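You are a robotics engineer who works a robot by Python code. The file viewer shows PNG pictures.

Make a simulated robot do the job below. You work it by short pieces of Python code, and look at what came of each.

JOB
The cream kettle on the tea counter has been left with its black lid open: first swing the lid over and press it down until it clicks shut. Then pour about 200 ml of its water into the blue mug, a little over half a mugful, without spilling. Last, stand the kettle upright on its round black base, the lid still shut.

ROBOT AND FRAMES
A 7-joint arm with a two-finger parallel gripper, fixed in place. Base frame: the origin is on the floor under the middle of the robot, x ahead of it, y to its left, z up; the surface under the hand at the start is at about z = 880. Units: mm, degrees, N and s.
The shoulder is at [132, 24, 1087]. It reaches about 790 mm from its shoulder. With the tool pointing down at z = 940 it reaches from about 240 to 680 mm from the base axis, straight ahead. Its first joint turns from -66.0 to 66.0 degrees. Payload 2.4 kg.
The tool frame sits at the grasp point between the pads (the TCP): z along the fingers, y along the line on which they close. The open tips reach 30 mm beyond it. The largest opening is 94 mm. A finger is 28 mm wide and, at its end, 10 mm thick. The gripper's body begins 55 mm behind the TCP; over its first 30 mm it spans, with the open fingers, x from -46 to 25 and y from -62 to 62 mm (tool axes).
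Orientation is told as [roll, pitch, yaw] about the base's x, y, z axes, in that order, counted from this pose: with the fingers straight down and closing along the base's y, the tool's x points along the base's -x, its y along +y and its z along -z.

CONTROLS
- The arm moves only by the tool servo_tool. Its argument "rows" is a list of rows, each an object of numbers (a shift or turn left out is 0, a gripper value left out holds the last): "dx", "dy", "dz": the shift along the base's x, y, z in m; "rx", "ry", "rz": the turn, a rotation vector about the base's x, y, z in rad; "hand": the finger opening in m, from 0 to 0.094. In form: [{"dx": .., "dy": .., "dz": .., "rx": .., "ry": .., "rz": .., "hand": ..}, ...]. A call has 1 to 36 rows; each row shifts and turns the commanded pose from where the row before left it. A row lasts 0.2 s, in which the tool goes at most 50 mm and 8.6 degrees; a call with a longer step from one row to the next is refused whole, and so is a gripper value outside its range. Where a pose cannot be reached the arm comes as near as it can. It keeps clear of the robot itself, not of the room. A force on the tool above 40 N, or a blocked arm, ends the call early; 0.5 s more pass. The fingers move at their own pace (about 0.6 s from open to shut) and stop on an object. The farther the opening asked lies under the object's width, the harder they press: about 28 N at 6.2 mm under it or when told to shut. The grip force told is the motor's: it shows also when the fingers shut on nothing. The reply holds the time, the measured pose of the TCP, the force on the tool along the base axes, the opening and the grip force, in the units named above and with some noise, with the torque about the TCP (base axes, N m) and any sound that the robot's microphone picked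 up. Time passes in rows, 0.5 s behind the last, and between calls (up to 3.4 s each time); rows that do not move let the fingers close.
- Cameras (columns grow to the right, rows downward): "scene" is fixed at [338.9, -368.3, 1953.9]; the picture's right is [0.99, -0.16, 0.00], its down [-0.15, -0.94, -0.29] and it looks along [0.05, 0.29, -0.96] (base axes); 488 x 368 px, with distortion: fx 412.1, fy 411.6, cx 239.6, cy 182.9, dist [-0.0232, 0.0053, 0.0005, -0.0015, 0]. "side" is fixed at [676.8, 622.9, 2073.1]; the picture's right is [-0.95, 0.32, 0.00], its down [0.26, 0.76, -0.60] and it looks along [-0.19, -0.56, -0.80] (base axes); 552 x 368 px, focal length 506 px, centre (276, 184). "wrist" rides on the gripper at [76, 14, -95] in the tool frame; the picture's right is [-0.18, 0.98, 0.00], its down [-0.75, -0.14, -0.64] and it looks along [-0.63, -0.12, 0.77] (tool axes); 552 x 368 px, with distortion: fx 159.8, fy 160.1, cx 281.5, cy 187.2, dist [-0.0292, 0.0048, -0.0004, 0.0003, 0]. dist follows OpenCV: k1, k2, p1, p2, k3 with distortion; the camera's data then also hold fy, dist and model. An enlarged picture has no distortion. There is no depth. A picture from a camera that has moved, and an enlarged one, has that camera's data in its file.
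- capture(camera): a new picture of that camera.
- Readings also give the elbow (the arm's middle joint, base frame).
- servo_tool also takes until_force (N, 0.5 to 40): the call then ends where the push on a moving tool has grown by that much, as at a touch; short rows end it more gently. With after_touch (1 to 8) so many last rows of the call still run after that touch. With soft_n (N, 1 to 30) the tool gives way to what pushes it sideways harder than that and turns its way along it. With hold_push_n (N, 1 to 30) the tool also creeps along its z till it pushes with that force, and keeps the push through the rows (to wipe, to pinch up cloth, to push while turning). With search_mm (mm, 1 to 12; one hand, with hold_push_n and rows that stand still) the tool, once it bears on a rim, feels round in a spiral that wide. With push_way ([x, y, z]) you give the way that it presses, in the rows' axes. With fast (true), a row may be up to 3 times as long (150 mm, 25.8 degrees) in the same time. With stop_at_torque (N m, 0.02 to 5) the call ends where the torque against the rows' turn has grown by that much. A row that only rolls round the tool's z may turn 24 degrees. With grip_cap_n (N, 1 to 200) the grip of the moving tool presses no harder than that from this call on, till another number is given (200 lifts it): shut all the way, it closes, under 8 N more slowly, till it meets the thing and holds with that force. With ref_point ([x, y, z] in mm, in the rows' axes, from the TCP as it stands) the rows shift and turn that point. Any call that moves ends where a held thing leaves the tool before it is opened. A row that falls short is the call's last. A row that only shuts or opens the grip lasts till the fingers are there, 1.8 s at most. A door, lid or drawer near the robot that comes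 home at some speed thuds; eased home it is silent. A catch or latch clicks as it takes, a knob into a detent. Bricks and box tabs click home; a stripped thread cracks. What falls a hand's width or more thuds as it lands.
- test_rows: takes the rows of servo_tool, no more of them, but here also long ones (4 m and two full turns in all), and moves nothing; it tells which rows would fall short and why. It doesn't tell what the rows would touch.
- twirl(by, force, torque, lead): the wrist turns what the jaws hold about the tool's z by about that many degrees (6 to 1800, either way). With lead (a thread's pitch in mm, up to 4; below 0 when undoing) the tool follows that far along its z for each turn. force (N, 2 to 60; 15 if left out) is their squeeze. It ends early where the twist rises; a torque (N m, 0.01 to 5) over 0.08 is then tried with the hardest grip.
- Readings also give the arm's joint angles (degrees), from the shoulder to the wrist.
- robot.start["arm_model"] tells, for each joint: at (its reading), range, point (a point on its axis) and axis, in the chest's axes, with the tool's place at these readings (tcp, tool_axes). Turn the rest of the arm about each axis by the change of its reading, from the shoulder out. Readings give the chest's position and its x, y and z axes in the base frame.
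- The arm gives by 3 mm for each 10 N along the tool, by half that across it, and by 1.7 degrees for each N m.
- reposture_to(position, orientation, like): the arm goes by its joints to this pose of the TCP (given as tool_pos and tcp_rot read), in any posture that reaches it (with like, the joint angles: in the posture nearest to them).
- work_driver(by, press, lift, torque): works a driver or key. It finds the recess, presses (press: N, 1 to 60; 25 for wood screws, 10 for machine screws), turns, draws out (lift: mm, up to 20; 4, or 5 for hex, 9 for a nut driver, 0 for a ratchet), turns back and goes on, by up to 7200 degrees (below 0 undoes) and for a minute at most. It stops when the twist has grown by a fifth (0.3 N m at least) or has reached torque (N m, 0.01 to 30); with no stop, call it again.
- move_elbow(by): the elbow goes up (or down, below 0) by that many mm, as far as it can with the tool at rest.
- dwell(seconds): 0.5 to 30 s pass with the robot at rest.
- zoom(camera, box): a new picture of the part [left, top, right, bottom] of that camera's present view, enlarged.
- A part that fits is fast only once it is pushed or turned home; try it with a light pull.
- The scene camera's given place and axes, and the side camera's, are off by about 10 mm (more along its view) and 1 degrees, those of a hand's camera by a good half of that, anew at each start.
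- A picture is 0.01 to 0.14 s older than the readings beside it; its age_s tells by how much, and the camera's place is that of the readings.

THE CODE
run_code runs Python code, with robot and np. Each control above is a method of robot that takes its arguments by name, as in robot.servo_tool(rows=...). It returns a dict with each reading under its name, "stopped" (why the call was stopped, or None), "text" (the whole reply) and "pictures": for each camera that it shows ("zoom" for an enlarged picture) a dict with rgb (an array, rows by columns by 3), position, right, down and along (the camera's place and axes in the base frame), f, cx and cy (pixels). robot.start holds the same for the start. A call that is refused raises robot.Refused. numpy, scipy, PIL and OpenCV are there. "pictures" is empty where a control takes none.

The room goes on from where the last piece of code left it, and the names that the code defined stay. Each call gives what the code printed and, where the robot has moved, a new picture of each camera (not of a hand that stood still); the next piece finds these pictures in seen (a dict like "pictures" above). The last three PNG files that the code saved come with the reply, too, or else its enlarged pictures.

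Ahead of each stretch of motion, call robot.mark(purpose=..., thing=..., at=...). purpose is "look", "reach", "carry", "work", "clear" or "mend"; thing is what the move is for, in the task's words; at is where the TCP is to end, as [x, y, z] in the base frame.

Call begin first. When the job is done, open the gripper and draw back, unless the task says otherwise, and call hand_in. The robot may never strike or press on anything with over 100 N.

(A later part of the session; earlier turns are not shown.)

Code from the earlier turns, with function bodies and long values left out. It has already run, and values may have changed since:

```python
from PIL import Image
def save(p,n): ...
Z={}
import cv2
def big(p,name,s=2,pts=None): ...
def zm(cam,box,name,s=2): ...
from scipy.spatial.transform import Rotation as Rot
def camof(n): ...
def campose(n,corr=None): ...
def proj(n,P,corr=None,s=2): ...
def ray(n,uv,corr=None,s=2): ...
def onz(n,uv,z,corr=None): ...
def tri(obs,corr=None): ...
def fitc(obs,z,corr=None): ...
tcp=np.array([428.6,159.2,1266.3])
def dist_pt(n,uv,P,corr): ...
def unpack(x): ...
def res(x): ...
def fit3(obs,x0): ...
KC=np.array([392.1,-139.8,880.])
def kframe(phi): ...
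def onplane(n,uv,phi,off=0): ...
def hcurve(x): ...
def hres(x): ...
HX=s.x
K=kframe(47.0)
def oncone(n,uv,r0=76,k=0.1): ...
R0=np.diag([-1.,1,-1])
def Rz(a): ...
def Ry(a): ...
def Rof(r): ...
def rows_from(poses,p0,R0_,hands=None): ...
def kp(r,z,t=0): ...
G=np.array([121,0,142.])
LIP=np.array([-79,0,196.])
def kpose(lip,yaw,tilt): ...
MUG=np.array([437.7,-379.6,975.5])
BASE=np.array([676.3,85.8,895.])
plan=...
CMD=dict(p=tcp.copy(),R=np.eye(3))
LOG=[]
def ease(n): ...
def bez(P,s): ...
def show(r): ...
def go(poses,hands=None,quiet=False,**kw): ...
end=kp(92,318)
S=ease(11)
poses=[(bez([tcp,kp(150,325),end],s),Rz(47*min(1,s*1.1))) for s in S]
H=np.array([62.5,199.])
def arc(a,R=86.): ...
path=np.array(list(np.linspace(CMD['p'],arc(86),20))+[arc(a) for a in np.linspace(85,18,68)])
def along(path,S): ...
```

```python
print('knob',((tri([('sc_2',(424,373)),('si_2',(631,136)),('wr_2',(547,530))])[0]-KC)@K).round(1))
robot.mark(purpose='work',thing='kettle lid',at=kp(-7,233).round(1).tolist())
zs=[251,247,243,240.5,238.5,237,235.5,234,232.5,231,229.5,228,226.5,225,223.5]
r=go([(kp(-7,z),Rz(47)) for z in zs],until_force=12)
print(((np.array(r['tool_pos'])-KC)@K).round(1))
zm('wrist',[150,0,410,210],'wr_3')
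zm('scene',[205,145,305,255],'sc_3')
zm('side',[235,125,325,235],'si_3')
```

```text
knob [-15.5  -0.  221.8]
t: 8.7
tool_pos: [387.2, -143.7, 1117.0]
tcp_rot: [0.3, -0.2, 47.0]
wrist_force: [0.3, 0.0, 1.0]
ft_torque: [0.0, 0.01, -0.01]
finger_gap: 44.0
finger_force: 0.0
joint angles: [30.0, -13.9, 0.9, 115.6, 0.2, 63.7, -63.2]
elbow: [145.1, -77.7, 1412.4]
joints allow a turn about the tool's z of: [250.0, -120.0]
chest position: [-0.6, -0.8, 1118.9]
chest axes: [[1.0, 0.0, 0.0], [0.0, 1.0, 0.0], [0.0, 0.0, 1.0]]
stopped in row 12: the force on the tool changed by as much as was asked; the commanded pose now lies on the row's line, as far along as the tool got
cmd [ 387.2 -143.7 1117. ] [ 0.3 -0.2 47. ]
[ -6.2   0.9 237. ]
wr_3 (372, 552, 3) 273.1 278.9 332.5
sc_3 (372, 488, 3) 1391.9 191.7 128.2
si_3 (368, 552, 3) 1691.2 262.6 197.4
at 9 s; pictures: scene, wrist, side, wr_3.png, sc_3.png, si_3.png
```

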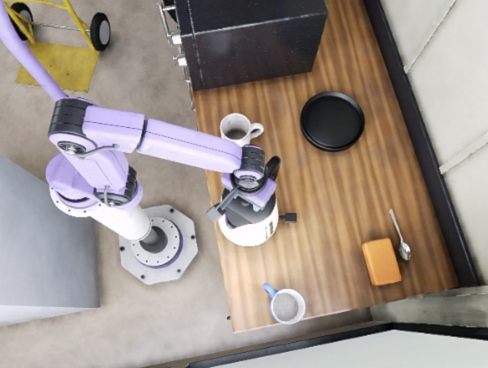

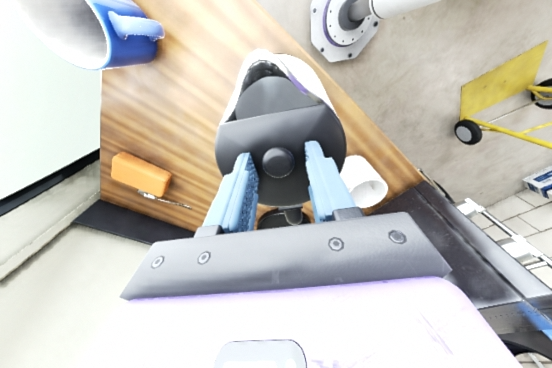

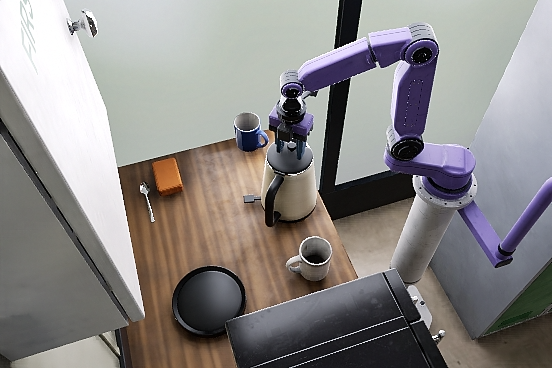

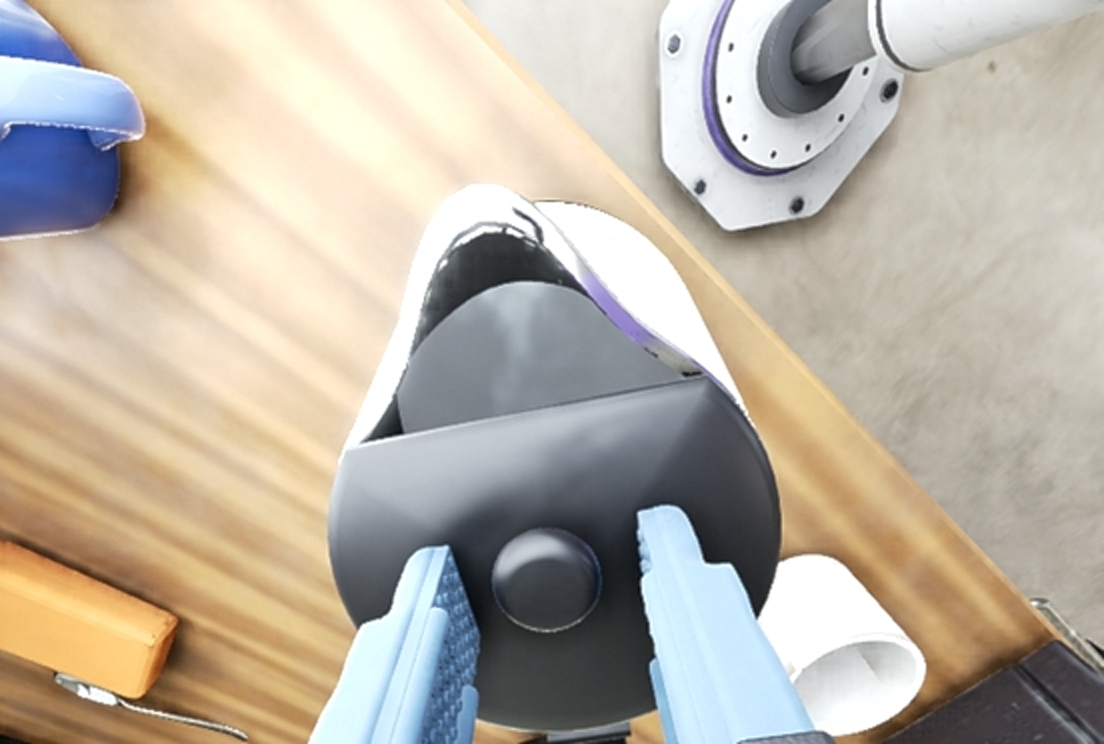

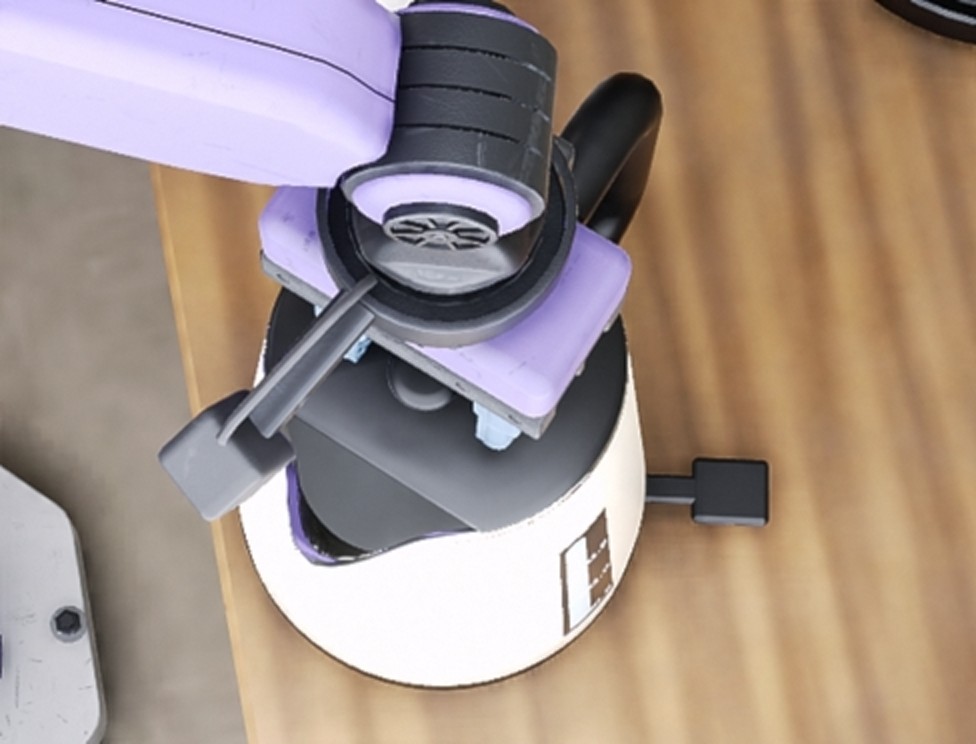

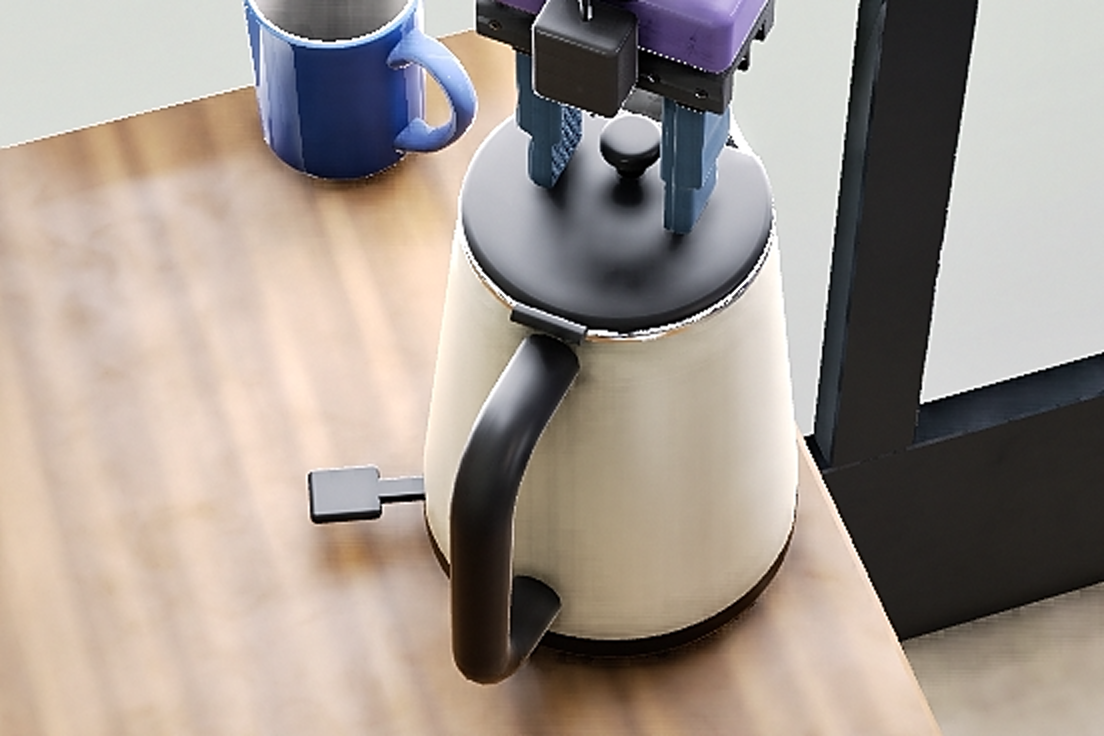

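```python
print('knob',((tri([('si_3',(631,136)),('wr_3',(546,578))])[0]-KC)@K).round(1))
for o in ([('wr_3',(343,449)),('sc_3',(478,529)),('wr_2',(365,420))],[('wr_3',(706,377)),('si_3',(757,156)),('wr_2',(692,350))]):
    P,e=tri(o); print(((P-KC)@K).round(1),np.abs(e).max().round(1))
zm('wrist',[10,0,180,100],'wr_m')
def overlay(n,curves,name=None):
    im=cv2.resize(Z[n]['rgb'],None,fx=2,fy=2,interpolation=cv2.INTER_CUBIC).copy()
    for C in curves:
        for u,v in proj(n,C):
            if abs(u)<5000 and abs(v)<5000: cv2.circle(im,(int(round(u-.5)),int(round(v-.5))),1,(255,0,0),-1)
    Image.fromarray(im).save((name or n)+'.png')
def circ(c,rad,n=72):
    a=np.linspace(0,2*np.pi,n,endpoint=False); return np.array(c)+np.c_[rad*np.cos(a),rad*np.sin(a),0*a]
overlay('wr_m',[circ(MUG,39.7),circ([MUG[0],MUG[1],880],37)])
overlay('wr_1',[circ([676.3,85.8,902.5],89.3),circ([400.6,80.5,975.2],39.7),circ(kp(0,194.6),59.1)],'wr_1o')
HC=hcurve(HX)[::4]
overlay('wr_2',[circ(kp(0,194.6),59.1),[kp(-79,196)],[kp(a,b) for a,b in HC]],'wr_2o')
```

```text
knob [-16.4  -0.5 221.1]
[-45.4 -38.7 203.9] 1.5
[-45.1  40.  199.1] 1.6
wr_m (372, 552, 3) 488.1 867.9 610.3
at 9 s; pictures: wr_m.png, wr_1o.png, wr_2o.png
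```

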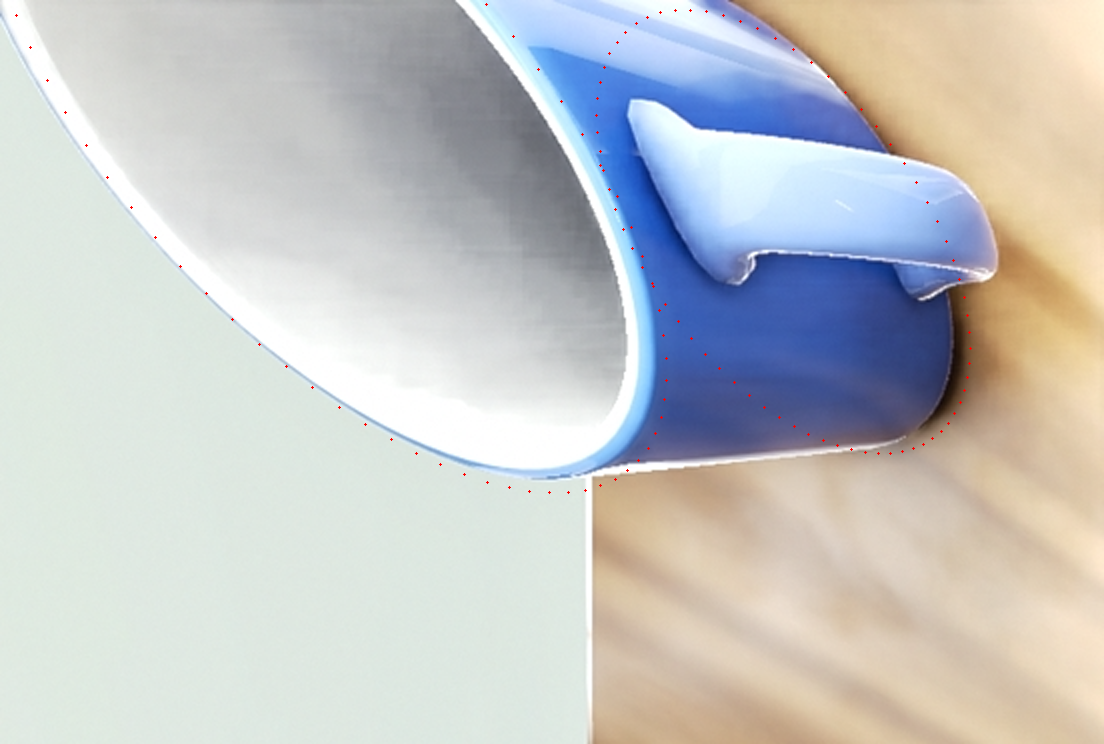

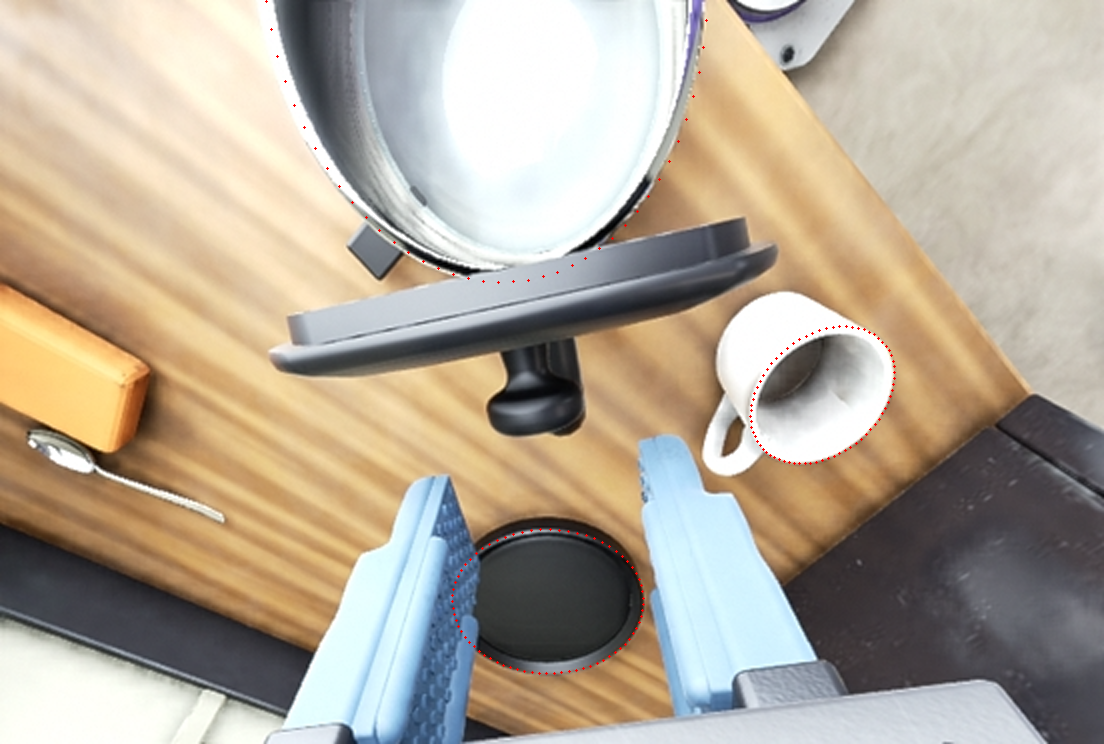

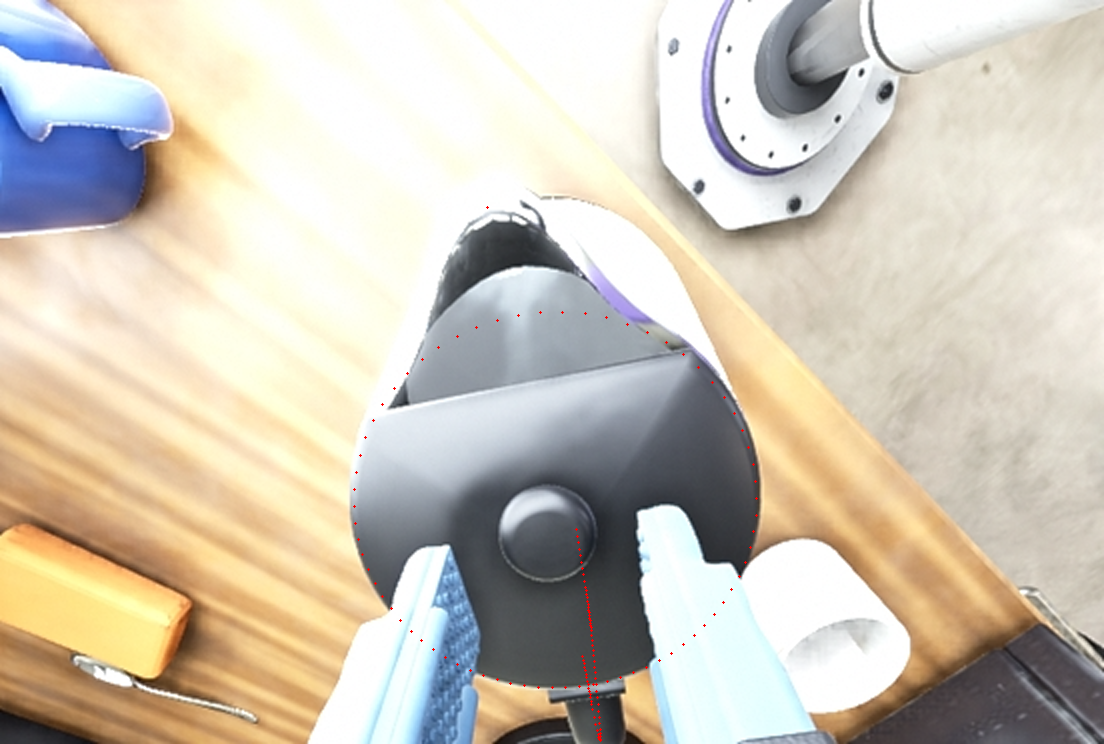

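```python
G=np.array([120,0,143.])
p0=CMD['p']
path=np.array([bez([p0,kp(-4,262),kp(40,262),kp(65,256)],s) for s in np.linspace(0,1,30)]+[bez([kp(65,256),kp(110,245),kp(120,220),kp(120,143)],s) for s in np.linspace(0,1,40)[1:]])
robot.mark(purpose='reach',thing='kettle handle',at=kp(120,143).round(1).tolist())
r=go([(p,Rz(47)) for p in along(path,ease(13))])
print(((np.array(r['tool_pos'])-KC)@K).round(1))
zm('wrist',[150,20,410,230],'wr_4')
zm('scene',[215,125,315,235],'sc_4')
zm('side',[235,125,325,235],'si_4')
```

```text
t: 11.6
tool_pos: [475.5, -51.8, 1023.0]
tcp_rot: [-0.4, 0.1, 47.0]
wrist_force: [-0.2, -0.2, -0.3]
ft_torque: [0.02, 0.01, -0.01]
finger_gap: 44.0
finger_force: 0.0
joint angles: [17.8, -16.2, 21.3, 111.1, -0.5, 47.4, -48.2]
elbow: [256.3, -47.3, 1381.9]
joints allow a turn about the tool's z of: [230.0, -130.0]
chest position: [-0.6, -0.8, 1118.9]
chest axes: [[1.0, 0.0, 0.0], [0.0, 1.0, 0.0], [0.0, 0.0, 1.0]]
cmd [ 473.9  -52.  1023. ] [ 0.  0. 47.]
[121.2  -1.  143. ]
wr_4 (372, 552, 3) 274.2 278.9 297.2
sc_4 (372, 488, 3) 1391.9 157.9 196.0
si_4 (368, 552, 3) 1691.2 262.6 197.4
at 12 s; pictures: scene, wrist, side, wr_4.png, sc_4.png, si_4.png
```

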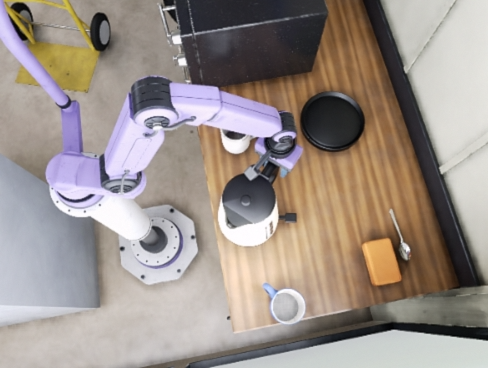

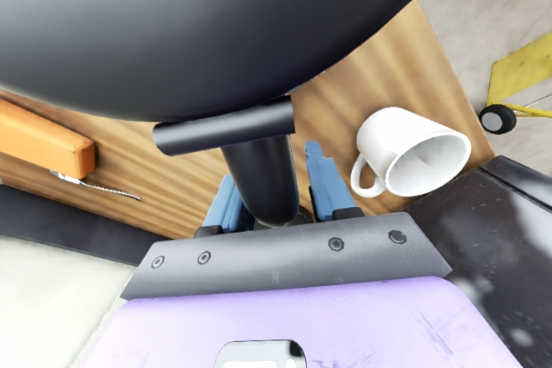

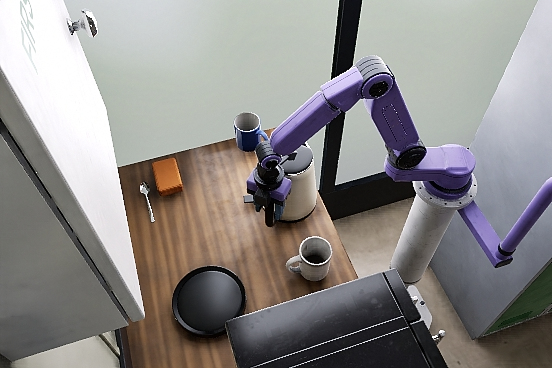

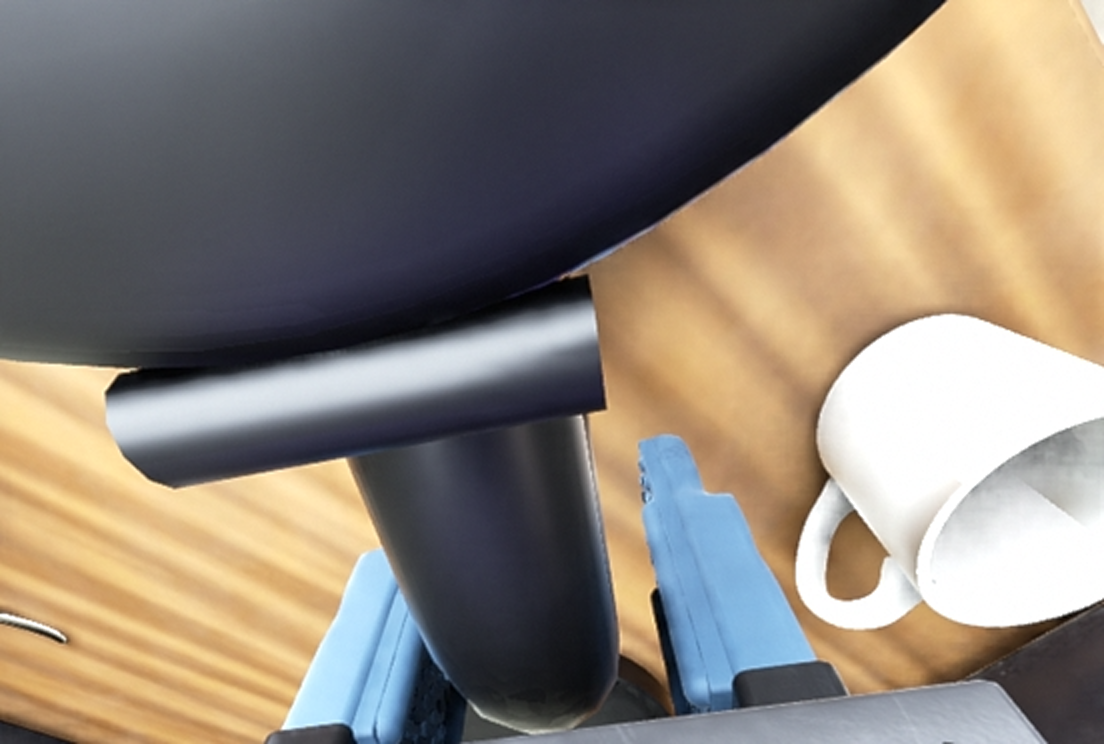

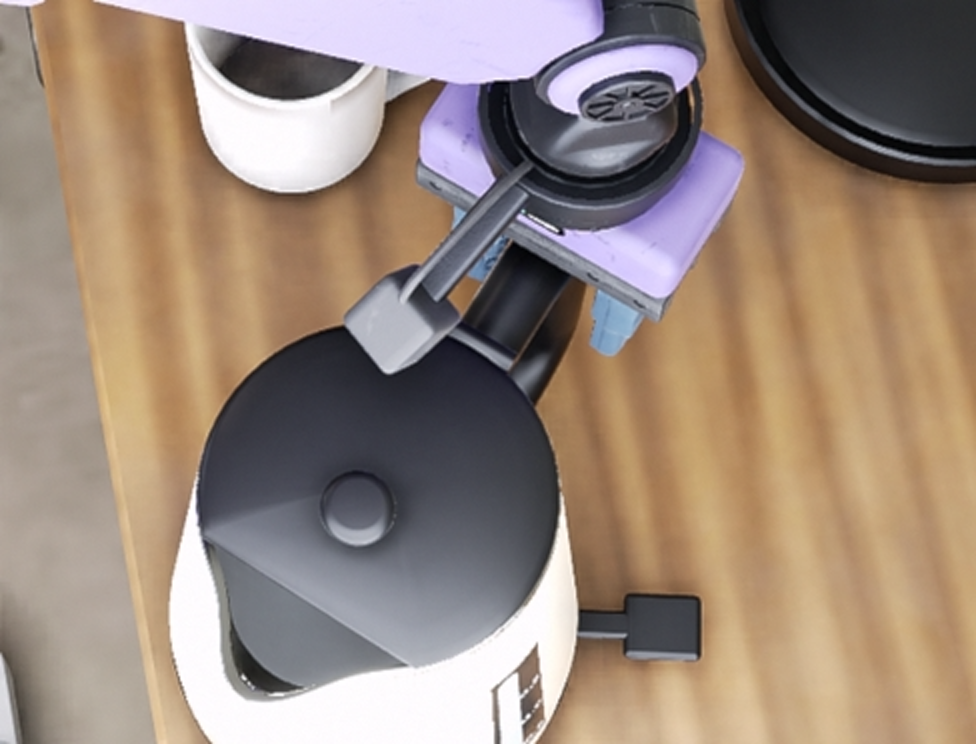

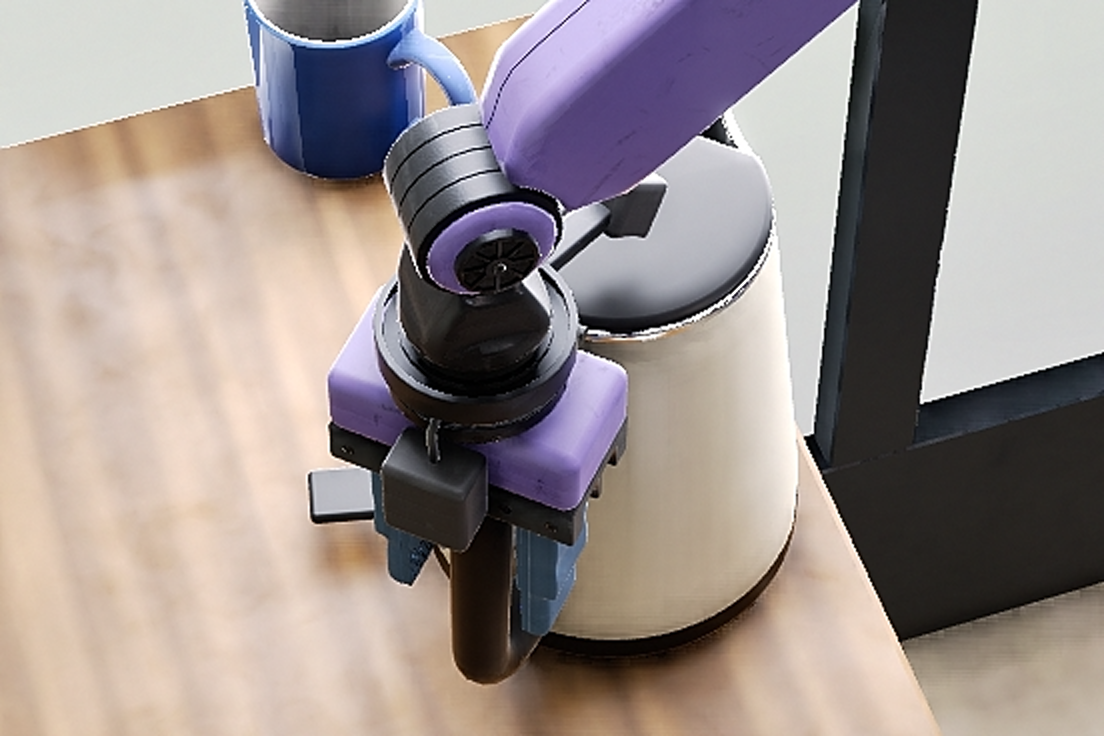

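```python
r=go([(CMD['p'],CMD['R'])],hands=[0.0]); RG=r
print(((np.array(r['tool_pos'])-KC)@K).round(1))
zm('wrist',[130,40,390,250],'wr_5')
zm('scene',[215,125,315,255],'sc_5')
zm('side',[235,125,325,235],'si_5')
```

```text
t: 12.8
tool_pos: [476.0, -51.6, 1021.7]
tcp_rot: [-0.4, 0.1, 46.9]
wrist_force: [0.1, 0.4, -0.3]
mean force: [0.04, 0.18, 0.15]
ft_torque: [0.03, 0.05, 0.0]
finger_gap: 28.5
finger_force: 27.4
joint angles: [17.8, -16.2, 21.4, 110.9, -0.4, 47.5, -48.3]
elbow: [260.5, -46.7, 1380.3]
joints allow a turn about the tool's z of: [230.0, -130.0]
chest position: [-0.6, -0.8, 1118.9]
chest axes: [[1.0, 0.0, 0.0], [0.0, 1.0, 0.0], [0.0, 0.0, 1.0]]
cmd [ 473.9  -52.  1023. ] [ 0.  0. 47.]
[121.7  -1.2 141.7]
wr_5 (372, 552, 3) 274.1 315.1 261.5
sc_5 (372, 488, 3) 1177.5 171.1 165.8
si_5 (368, 552, 3) 1691.2 262.6 197.4
at 13 s; pictures: scene, wrist, side, wr_5.png, sc_5.png, si_5.png
```

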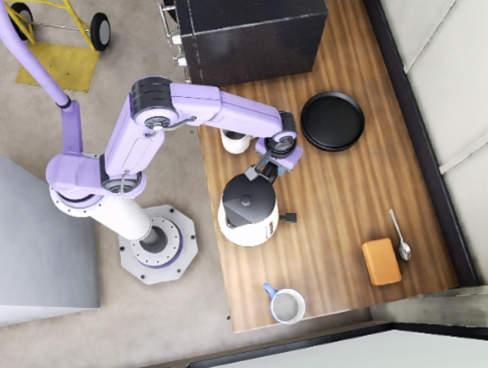

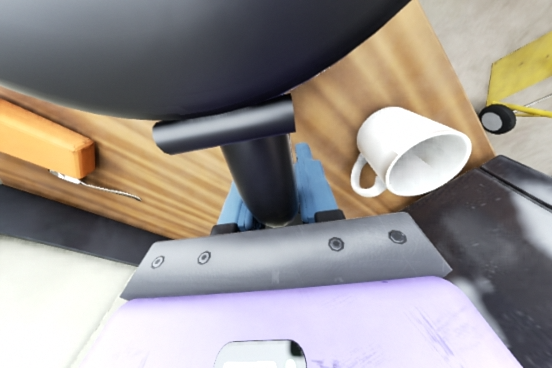

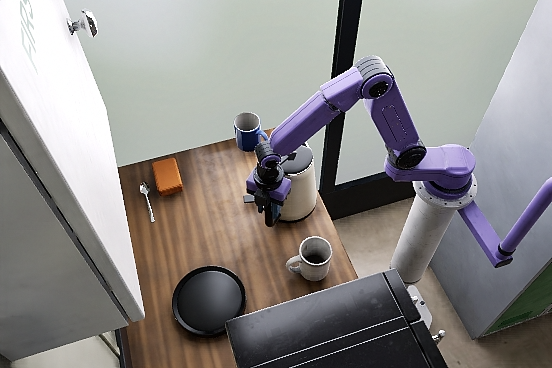

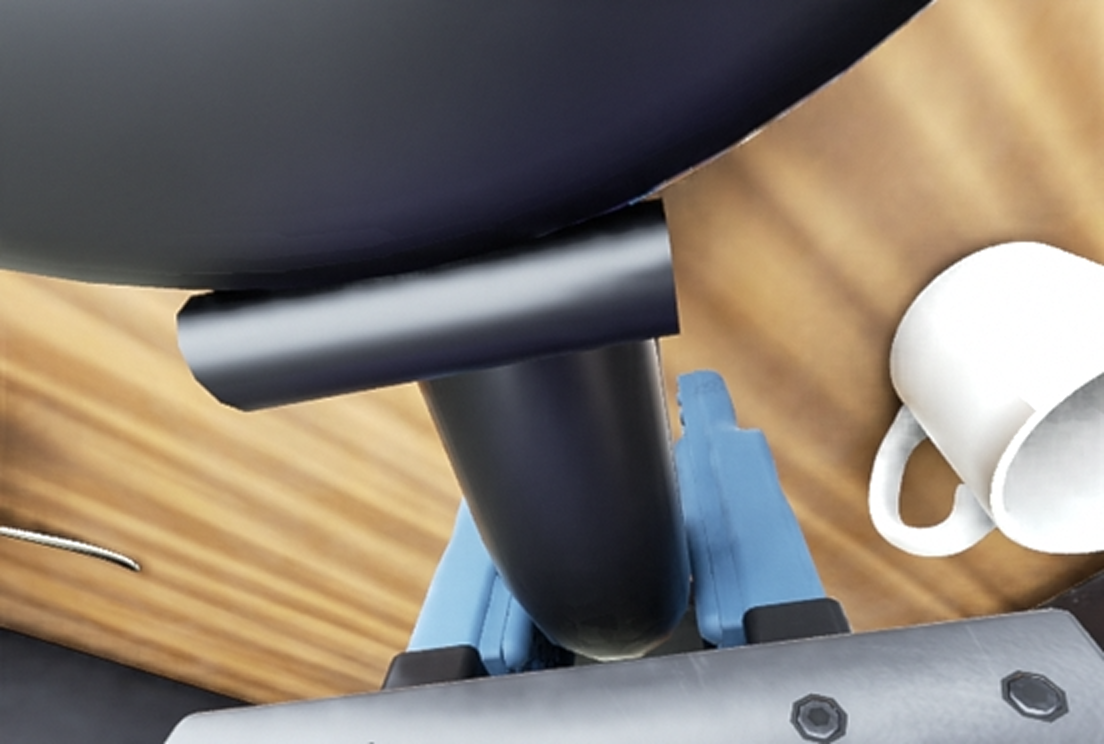

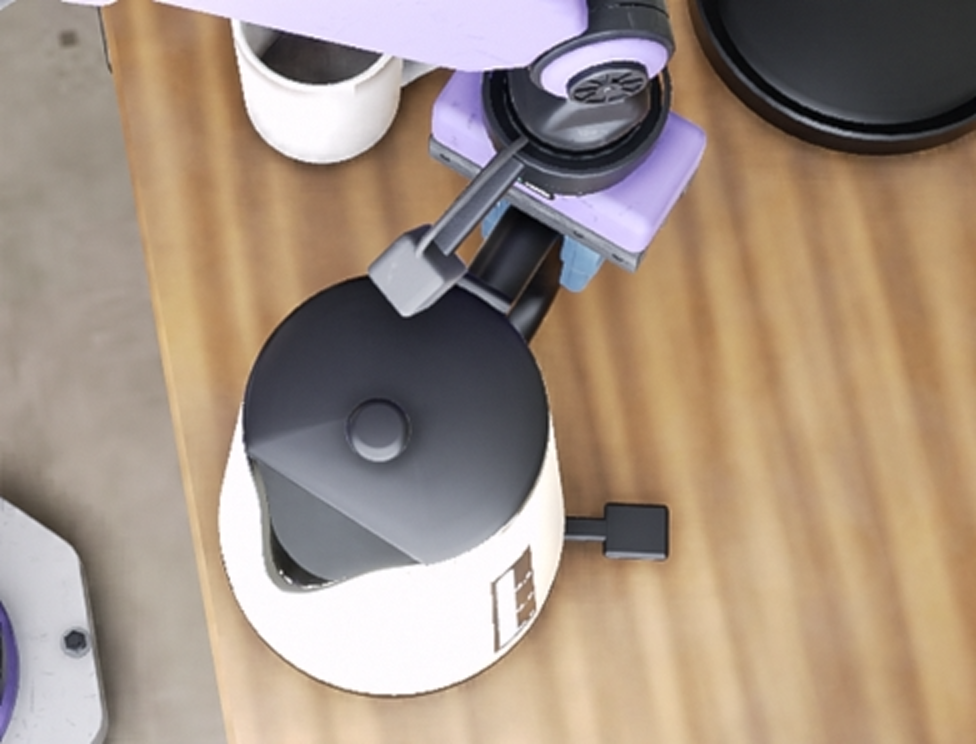

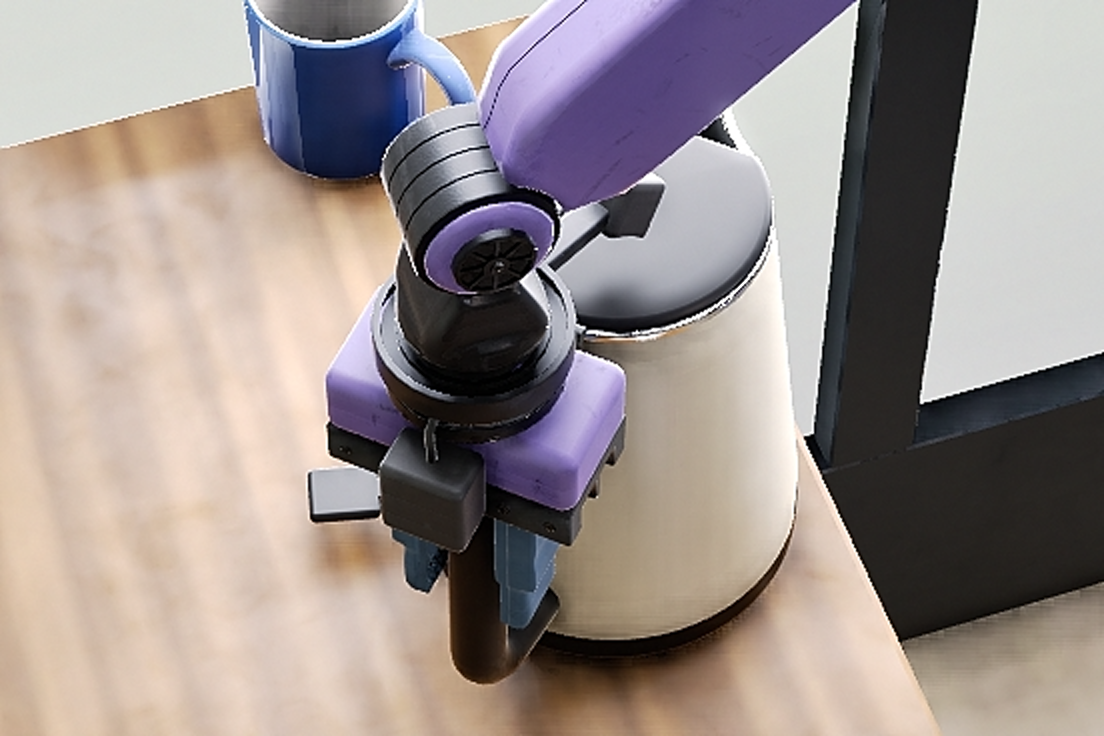

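```python
def ray_tool(n,uv,tp,Rt):
    o,d=ray(n,uv); return (o-tp)@Rt, d@Rt
Rt0=Rof(robot.start)@R0
def on_y(n,uv,y):
    o,d=ray_tool(n,uv,tcp,Rt0); return (o+d*(y-o[1])/d[1]).round(1)
def mirror_tri(uvL,uvR):
    o1,d1=ray_tool('wr_f1',uvL,tcp,Rt0); o2,d2=ray_tool('wr_f2',uvR,tcp,Rt0); m=np.array([1,-1,1]); o1=o1*m;d1=d1*m
    A=sum(np.eye(3)-np.outer(d,d) for d in (d1,d2)); b=sum((np.eye(3)-np.outer(d,d))@o for o,d in ((o1,d1),(o2,d2))); return np.linalg.solve(A,b).round(1)
print('tip near',mirror_tri((690,113),(242,104)),'tip far',mirror_tri((765,263),(236,270)))
print('rib front',mirror_tri((648,228),(290,203)),'rib rear',mirror_tri((475,585),(478,510)),'far rib front',mirror_tri((733,368),(269,355)))
print('pad rear corner',mirror_tri((440,590),(514,510)))
zm('wrist',[250,135,350,235],'wr_6')
zm('side',[245,185,300,230],'si_6')
zm('scene',[250,150,300,190],'sc_6')
```

```text
tip near [12.8 48.4 31.1] tip far [-16.   48.9  32.7]
rib front [10.3 47.8  7.2] rib rear [  8.5  47.9 -41.5] far rib front [-13.4  46.5   6.6]
pad rear corner [  9.6  49.9 -42.6]
wr_6 (372, 552, 3) 591.9 206.7 194.1
si_6 (368, 552, 3) 4134.2 304.6 -8.2
sc_6 (372, 488, 3) 3830.0 -85.3 306.3
at 13 s; pictures: wr_6.png, si_6.png, sc_6.png
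```

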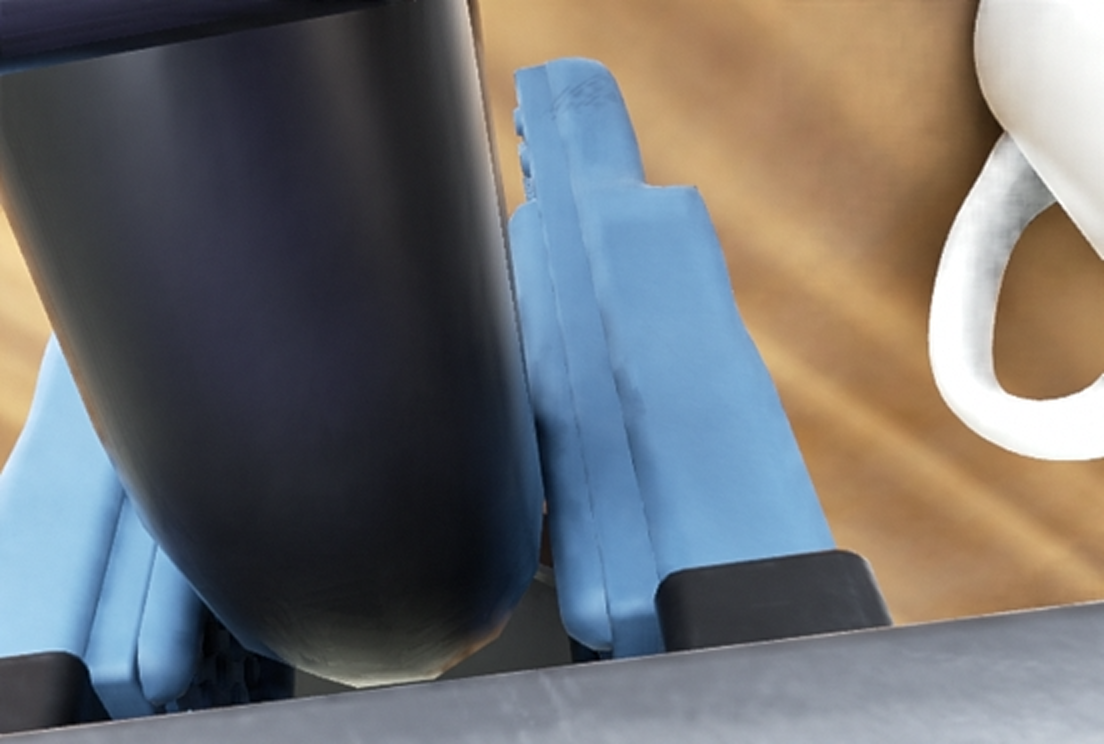

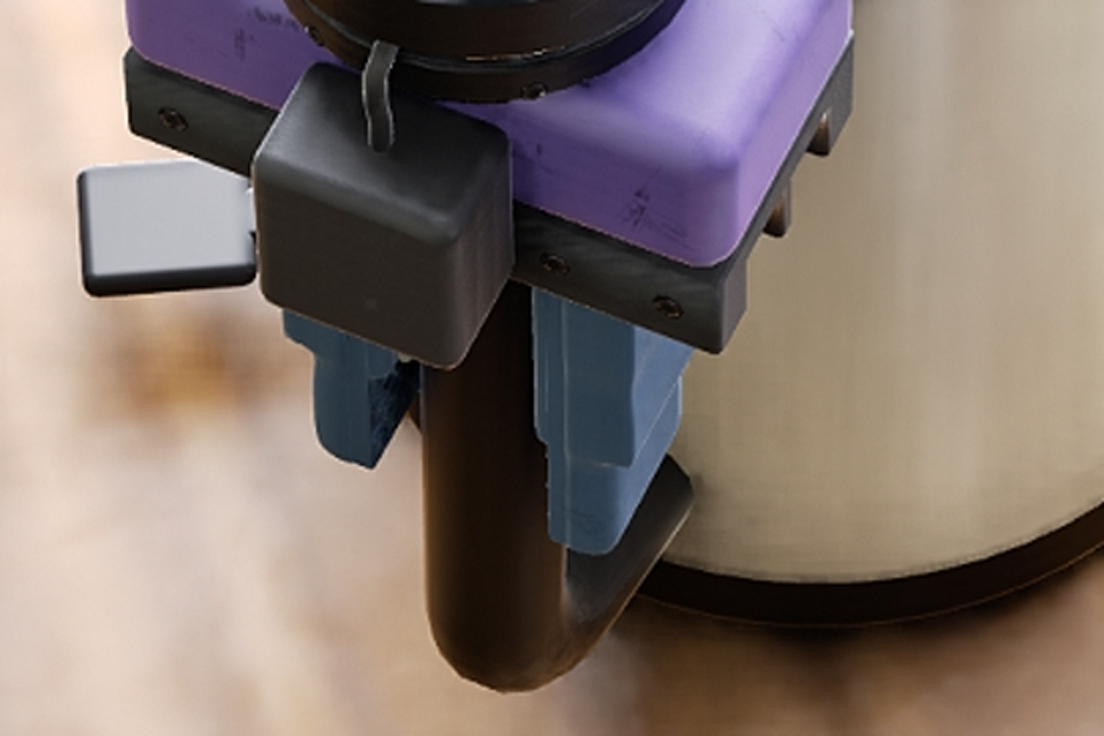

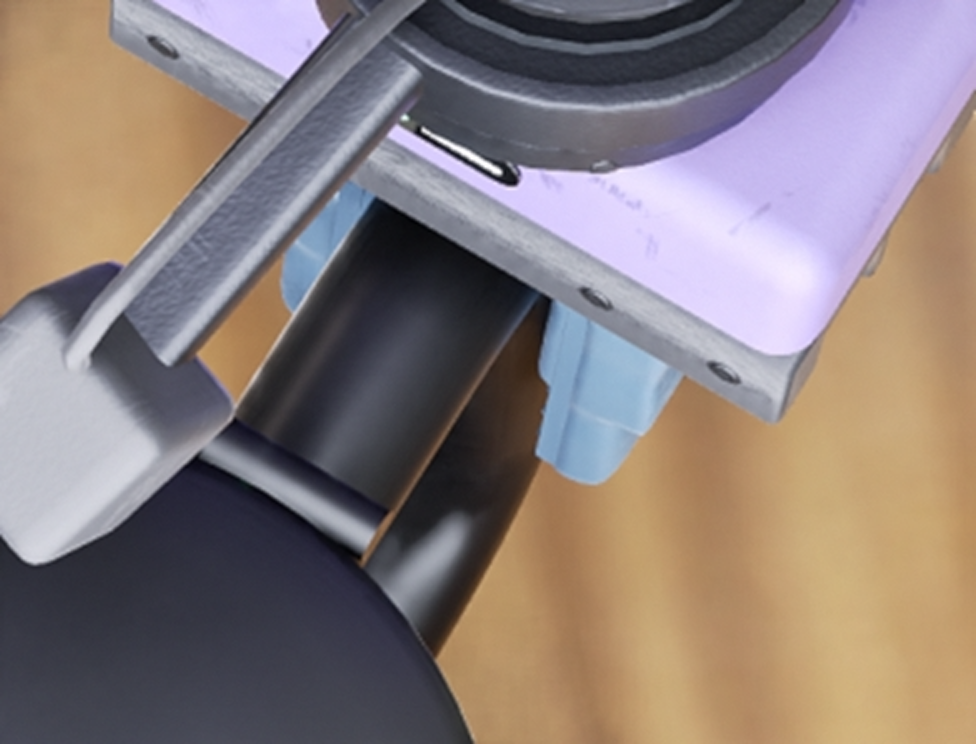

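```python
tp=np.array(RG['tool_pos']); Rt=Rof(RG)@R0
T=lambda v: tp+Rt@np.array(v,float)
print(proj('si_6',[T([-14,-14.25,30]),T([-14,14.25,30]),T([-14,0,30]),T([-11,11.7,7])]).round(1))
print(proj('si_6',[T([x,0,z]) for x in (0,-3) for z in (30,50,70)]).round(1))
g=cv2.resize(Z['si_6']['rgb'],None,fx=2,fy=2,interpolation=cv2.INTER_CUBIC).astype(float).mean(2)
for y in (480,520,560,580,600):
    d=np.diff(g[y]); print(y,410+np.argmin(d[410:440])+1, 545+np.argmax(d[545:580])+1)
im=Z['si_6']['rgb'][130:360,140:370]; im=cv2.resize((255*(im/255.)**0.5).astype(np.uint8),None,fx=4,fy=4,interpolation=cv2.INTER_CUBIC); Image.fromarray(im).save('a.png')
ribs=[[T([x,y,z]) for z in np.linspace(4,-39,12)] for x in (11,-11) for y in (-13,13)]
overlay('wr_6',ribs+[[kp(a,b,t-1.2) for a,b in hcurve(HX)[::3]] for t in (-11.7,11.7)],'b')
```

```text
[[376.  475.6]
 [544.4 541.4]
 [460.  508.4]
 [536.4 438.9]]
[[498.8 438.4]
 [500.3 507.8]
 [501.7 575.5]
 [490.5 453.3]
 [492.1 522.7]
 [493.6 590.3]]
480 423 548
520 425 548
560 425 561
580 425 561
600 427 561
at 13 s; pictures: a.png, b.png
```

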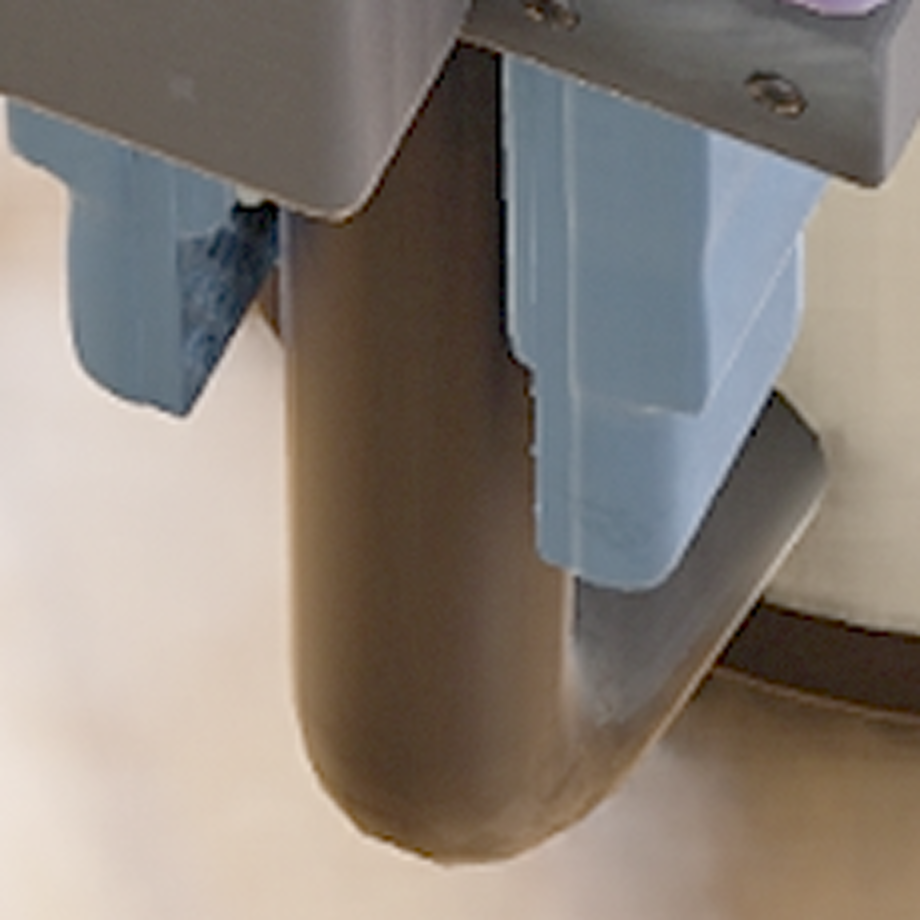

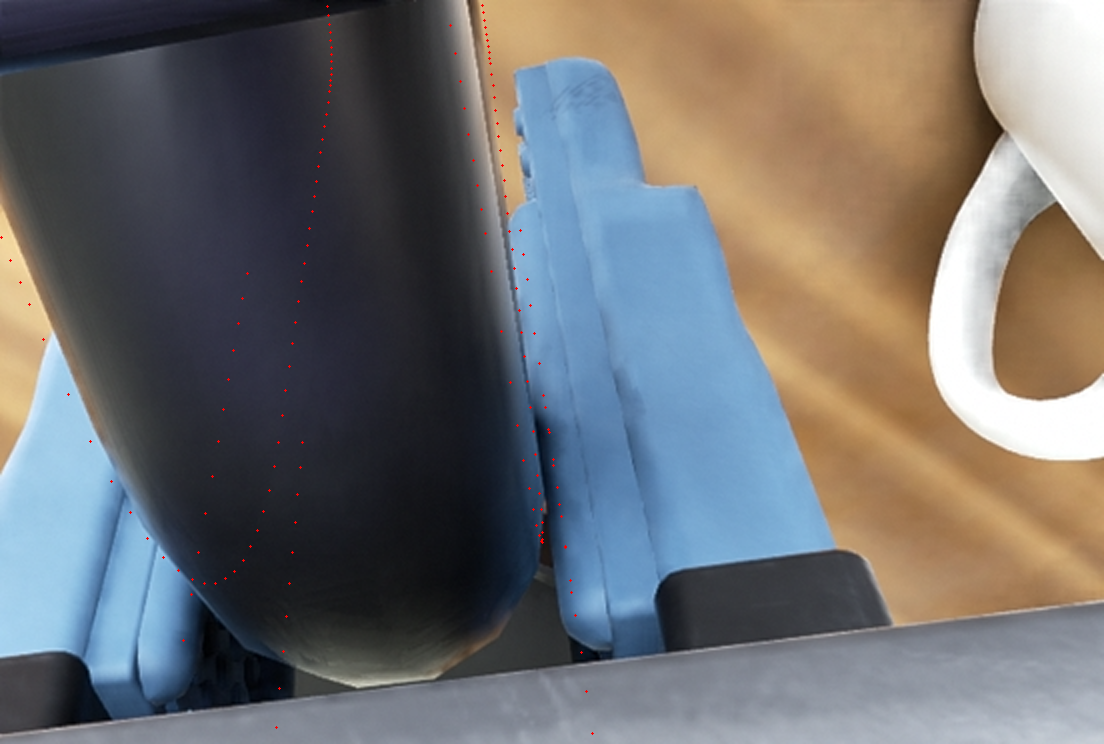

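```python
LAM=10.
RGr=Rz(47)@Ry(LAM)
print((RGr@R0)[:,2]@K)
tgt=kp(112.8,141,0)
robot.mark(purpose='mend',thing='kettle handle',at=tgt.round(1).tolist())
p0=CMD['p'].copy()
poses=[(p0,Rz(47))]+[(p0+(tgt-p0)*s,Rz(47)@Ry(LAM*s)) for s in ease(4)]
r=go(poses,hands=[0.038]*5)
print(((np.array(r['tool_pos'])-KC)@K).round(1),((Rof(r)@R0)[:,2]@K).round(3))
zm('wrist',[130,40,390,250],'wr_7')
zm('side',[245,185,300,230],'si_7')
```

```text
[-1.73648178e-01  4.42263124e-18 -9.84807753e-01]
t: 14.6
tool_pos: [469.7, -56.8, 1019.8]
tcp_rot: [-0.4, 10.3, 46.9]
wrist_force: [0.7, -0.4, 0.3]
ft_torque: [-0.03, 0.02, -0.01]
finger_gap: 38.2
finger_force: 0.1
joint angles: [14.9, -15.4, 24.5, 107.2, -9.3, 55.4, -40.8]
elbow: [274.7, -33.2, 1375.6]
joints allow a turn about the tool's z of: [220.0, -130.0]
chest position: [-0.6, -0.8, 1118.9]
chest axes: [[1.0, 0.0, 0.0], [0.0, 1.0, 0.0], [0.0, 0.0, 1.0]]
cmd [ 469.   -57.3 1021. ] [ 0. 10. 47.]
[ 1.136e+02 -1.000e-01  1.398e+02] [-0.179 -0.007 -0.984]
wr_7 (372, 552, 3) 274.1 315.1 261.5
si_7 (368, 552, 3) 4134.2 304.6 -8.2
at 15 s; pictures: scene, wrist, side, wr_7.png, si_7.png
```

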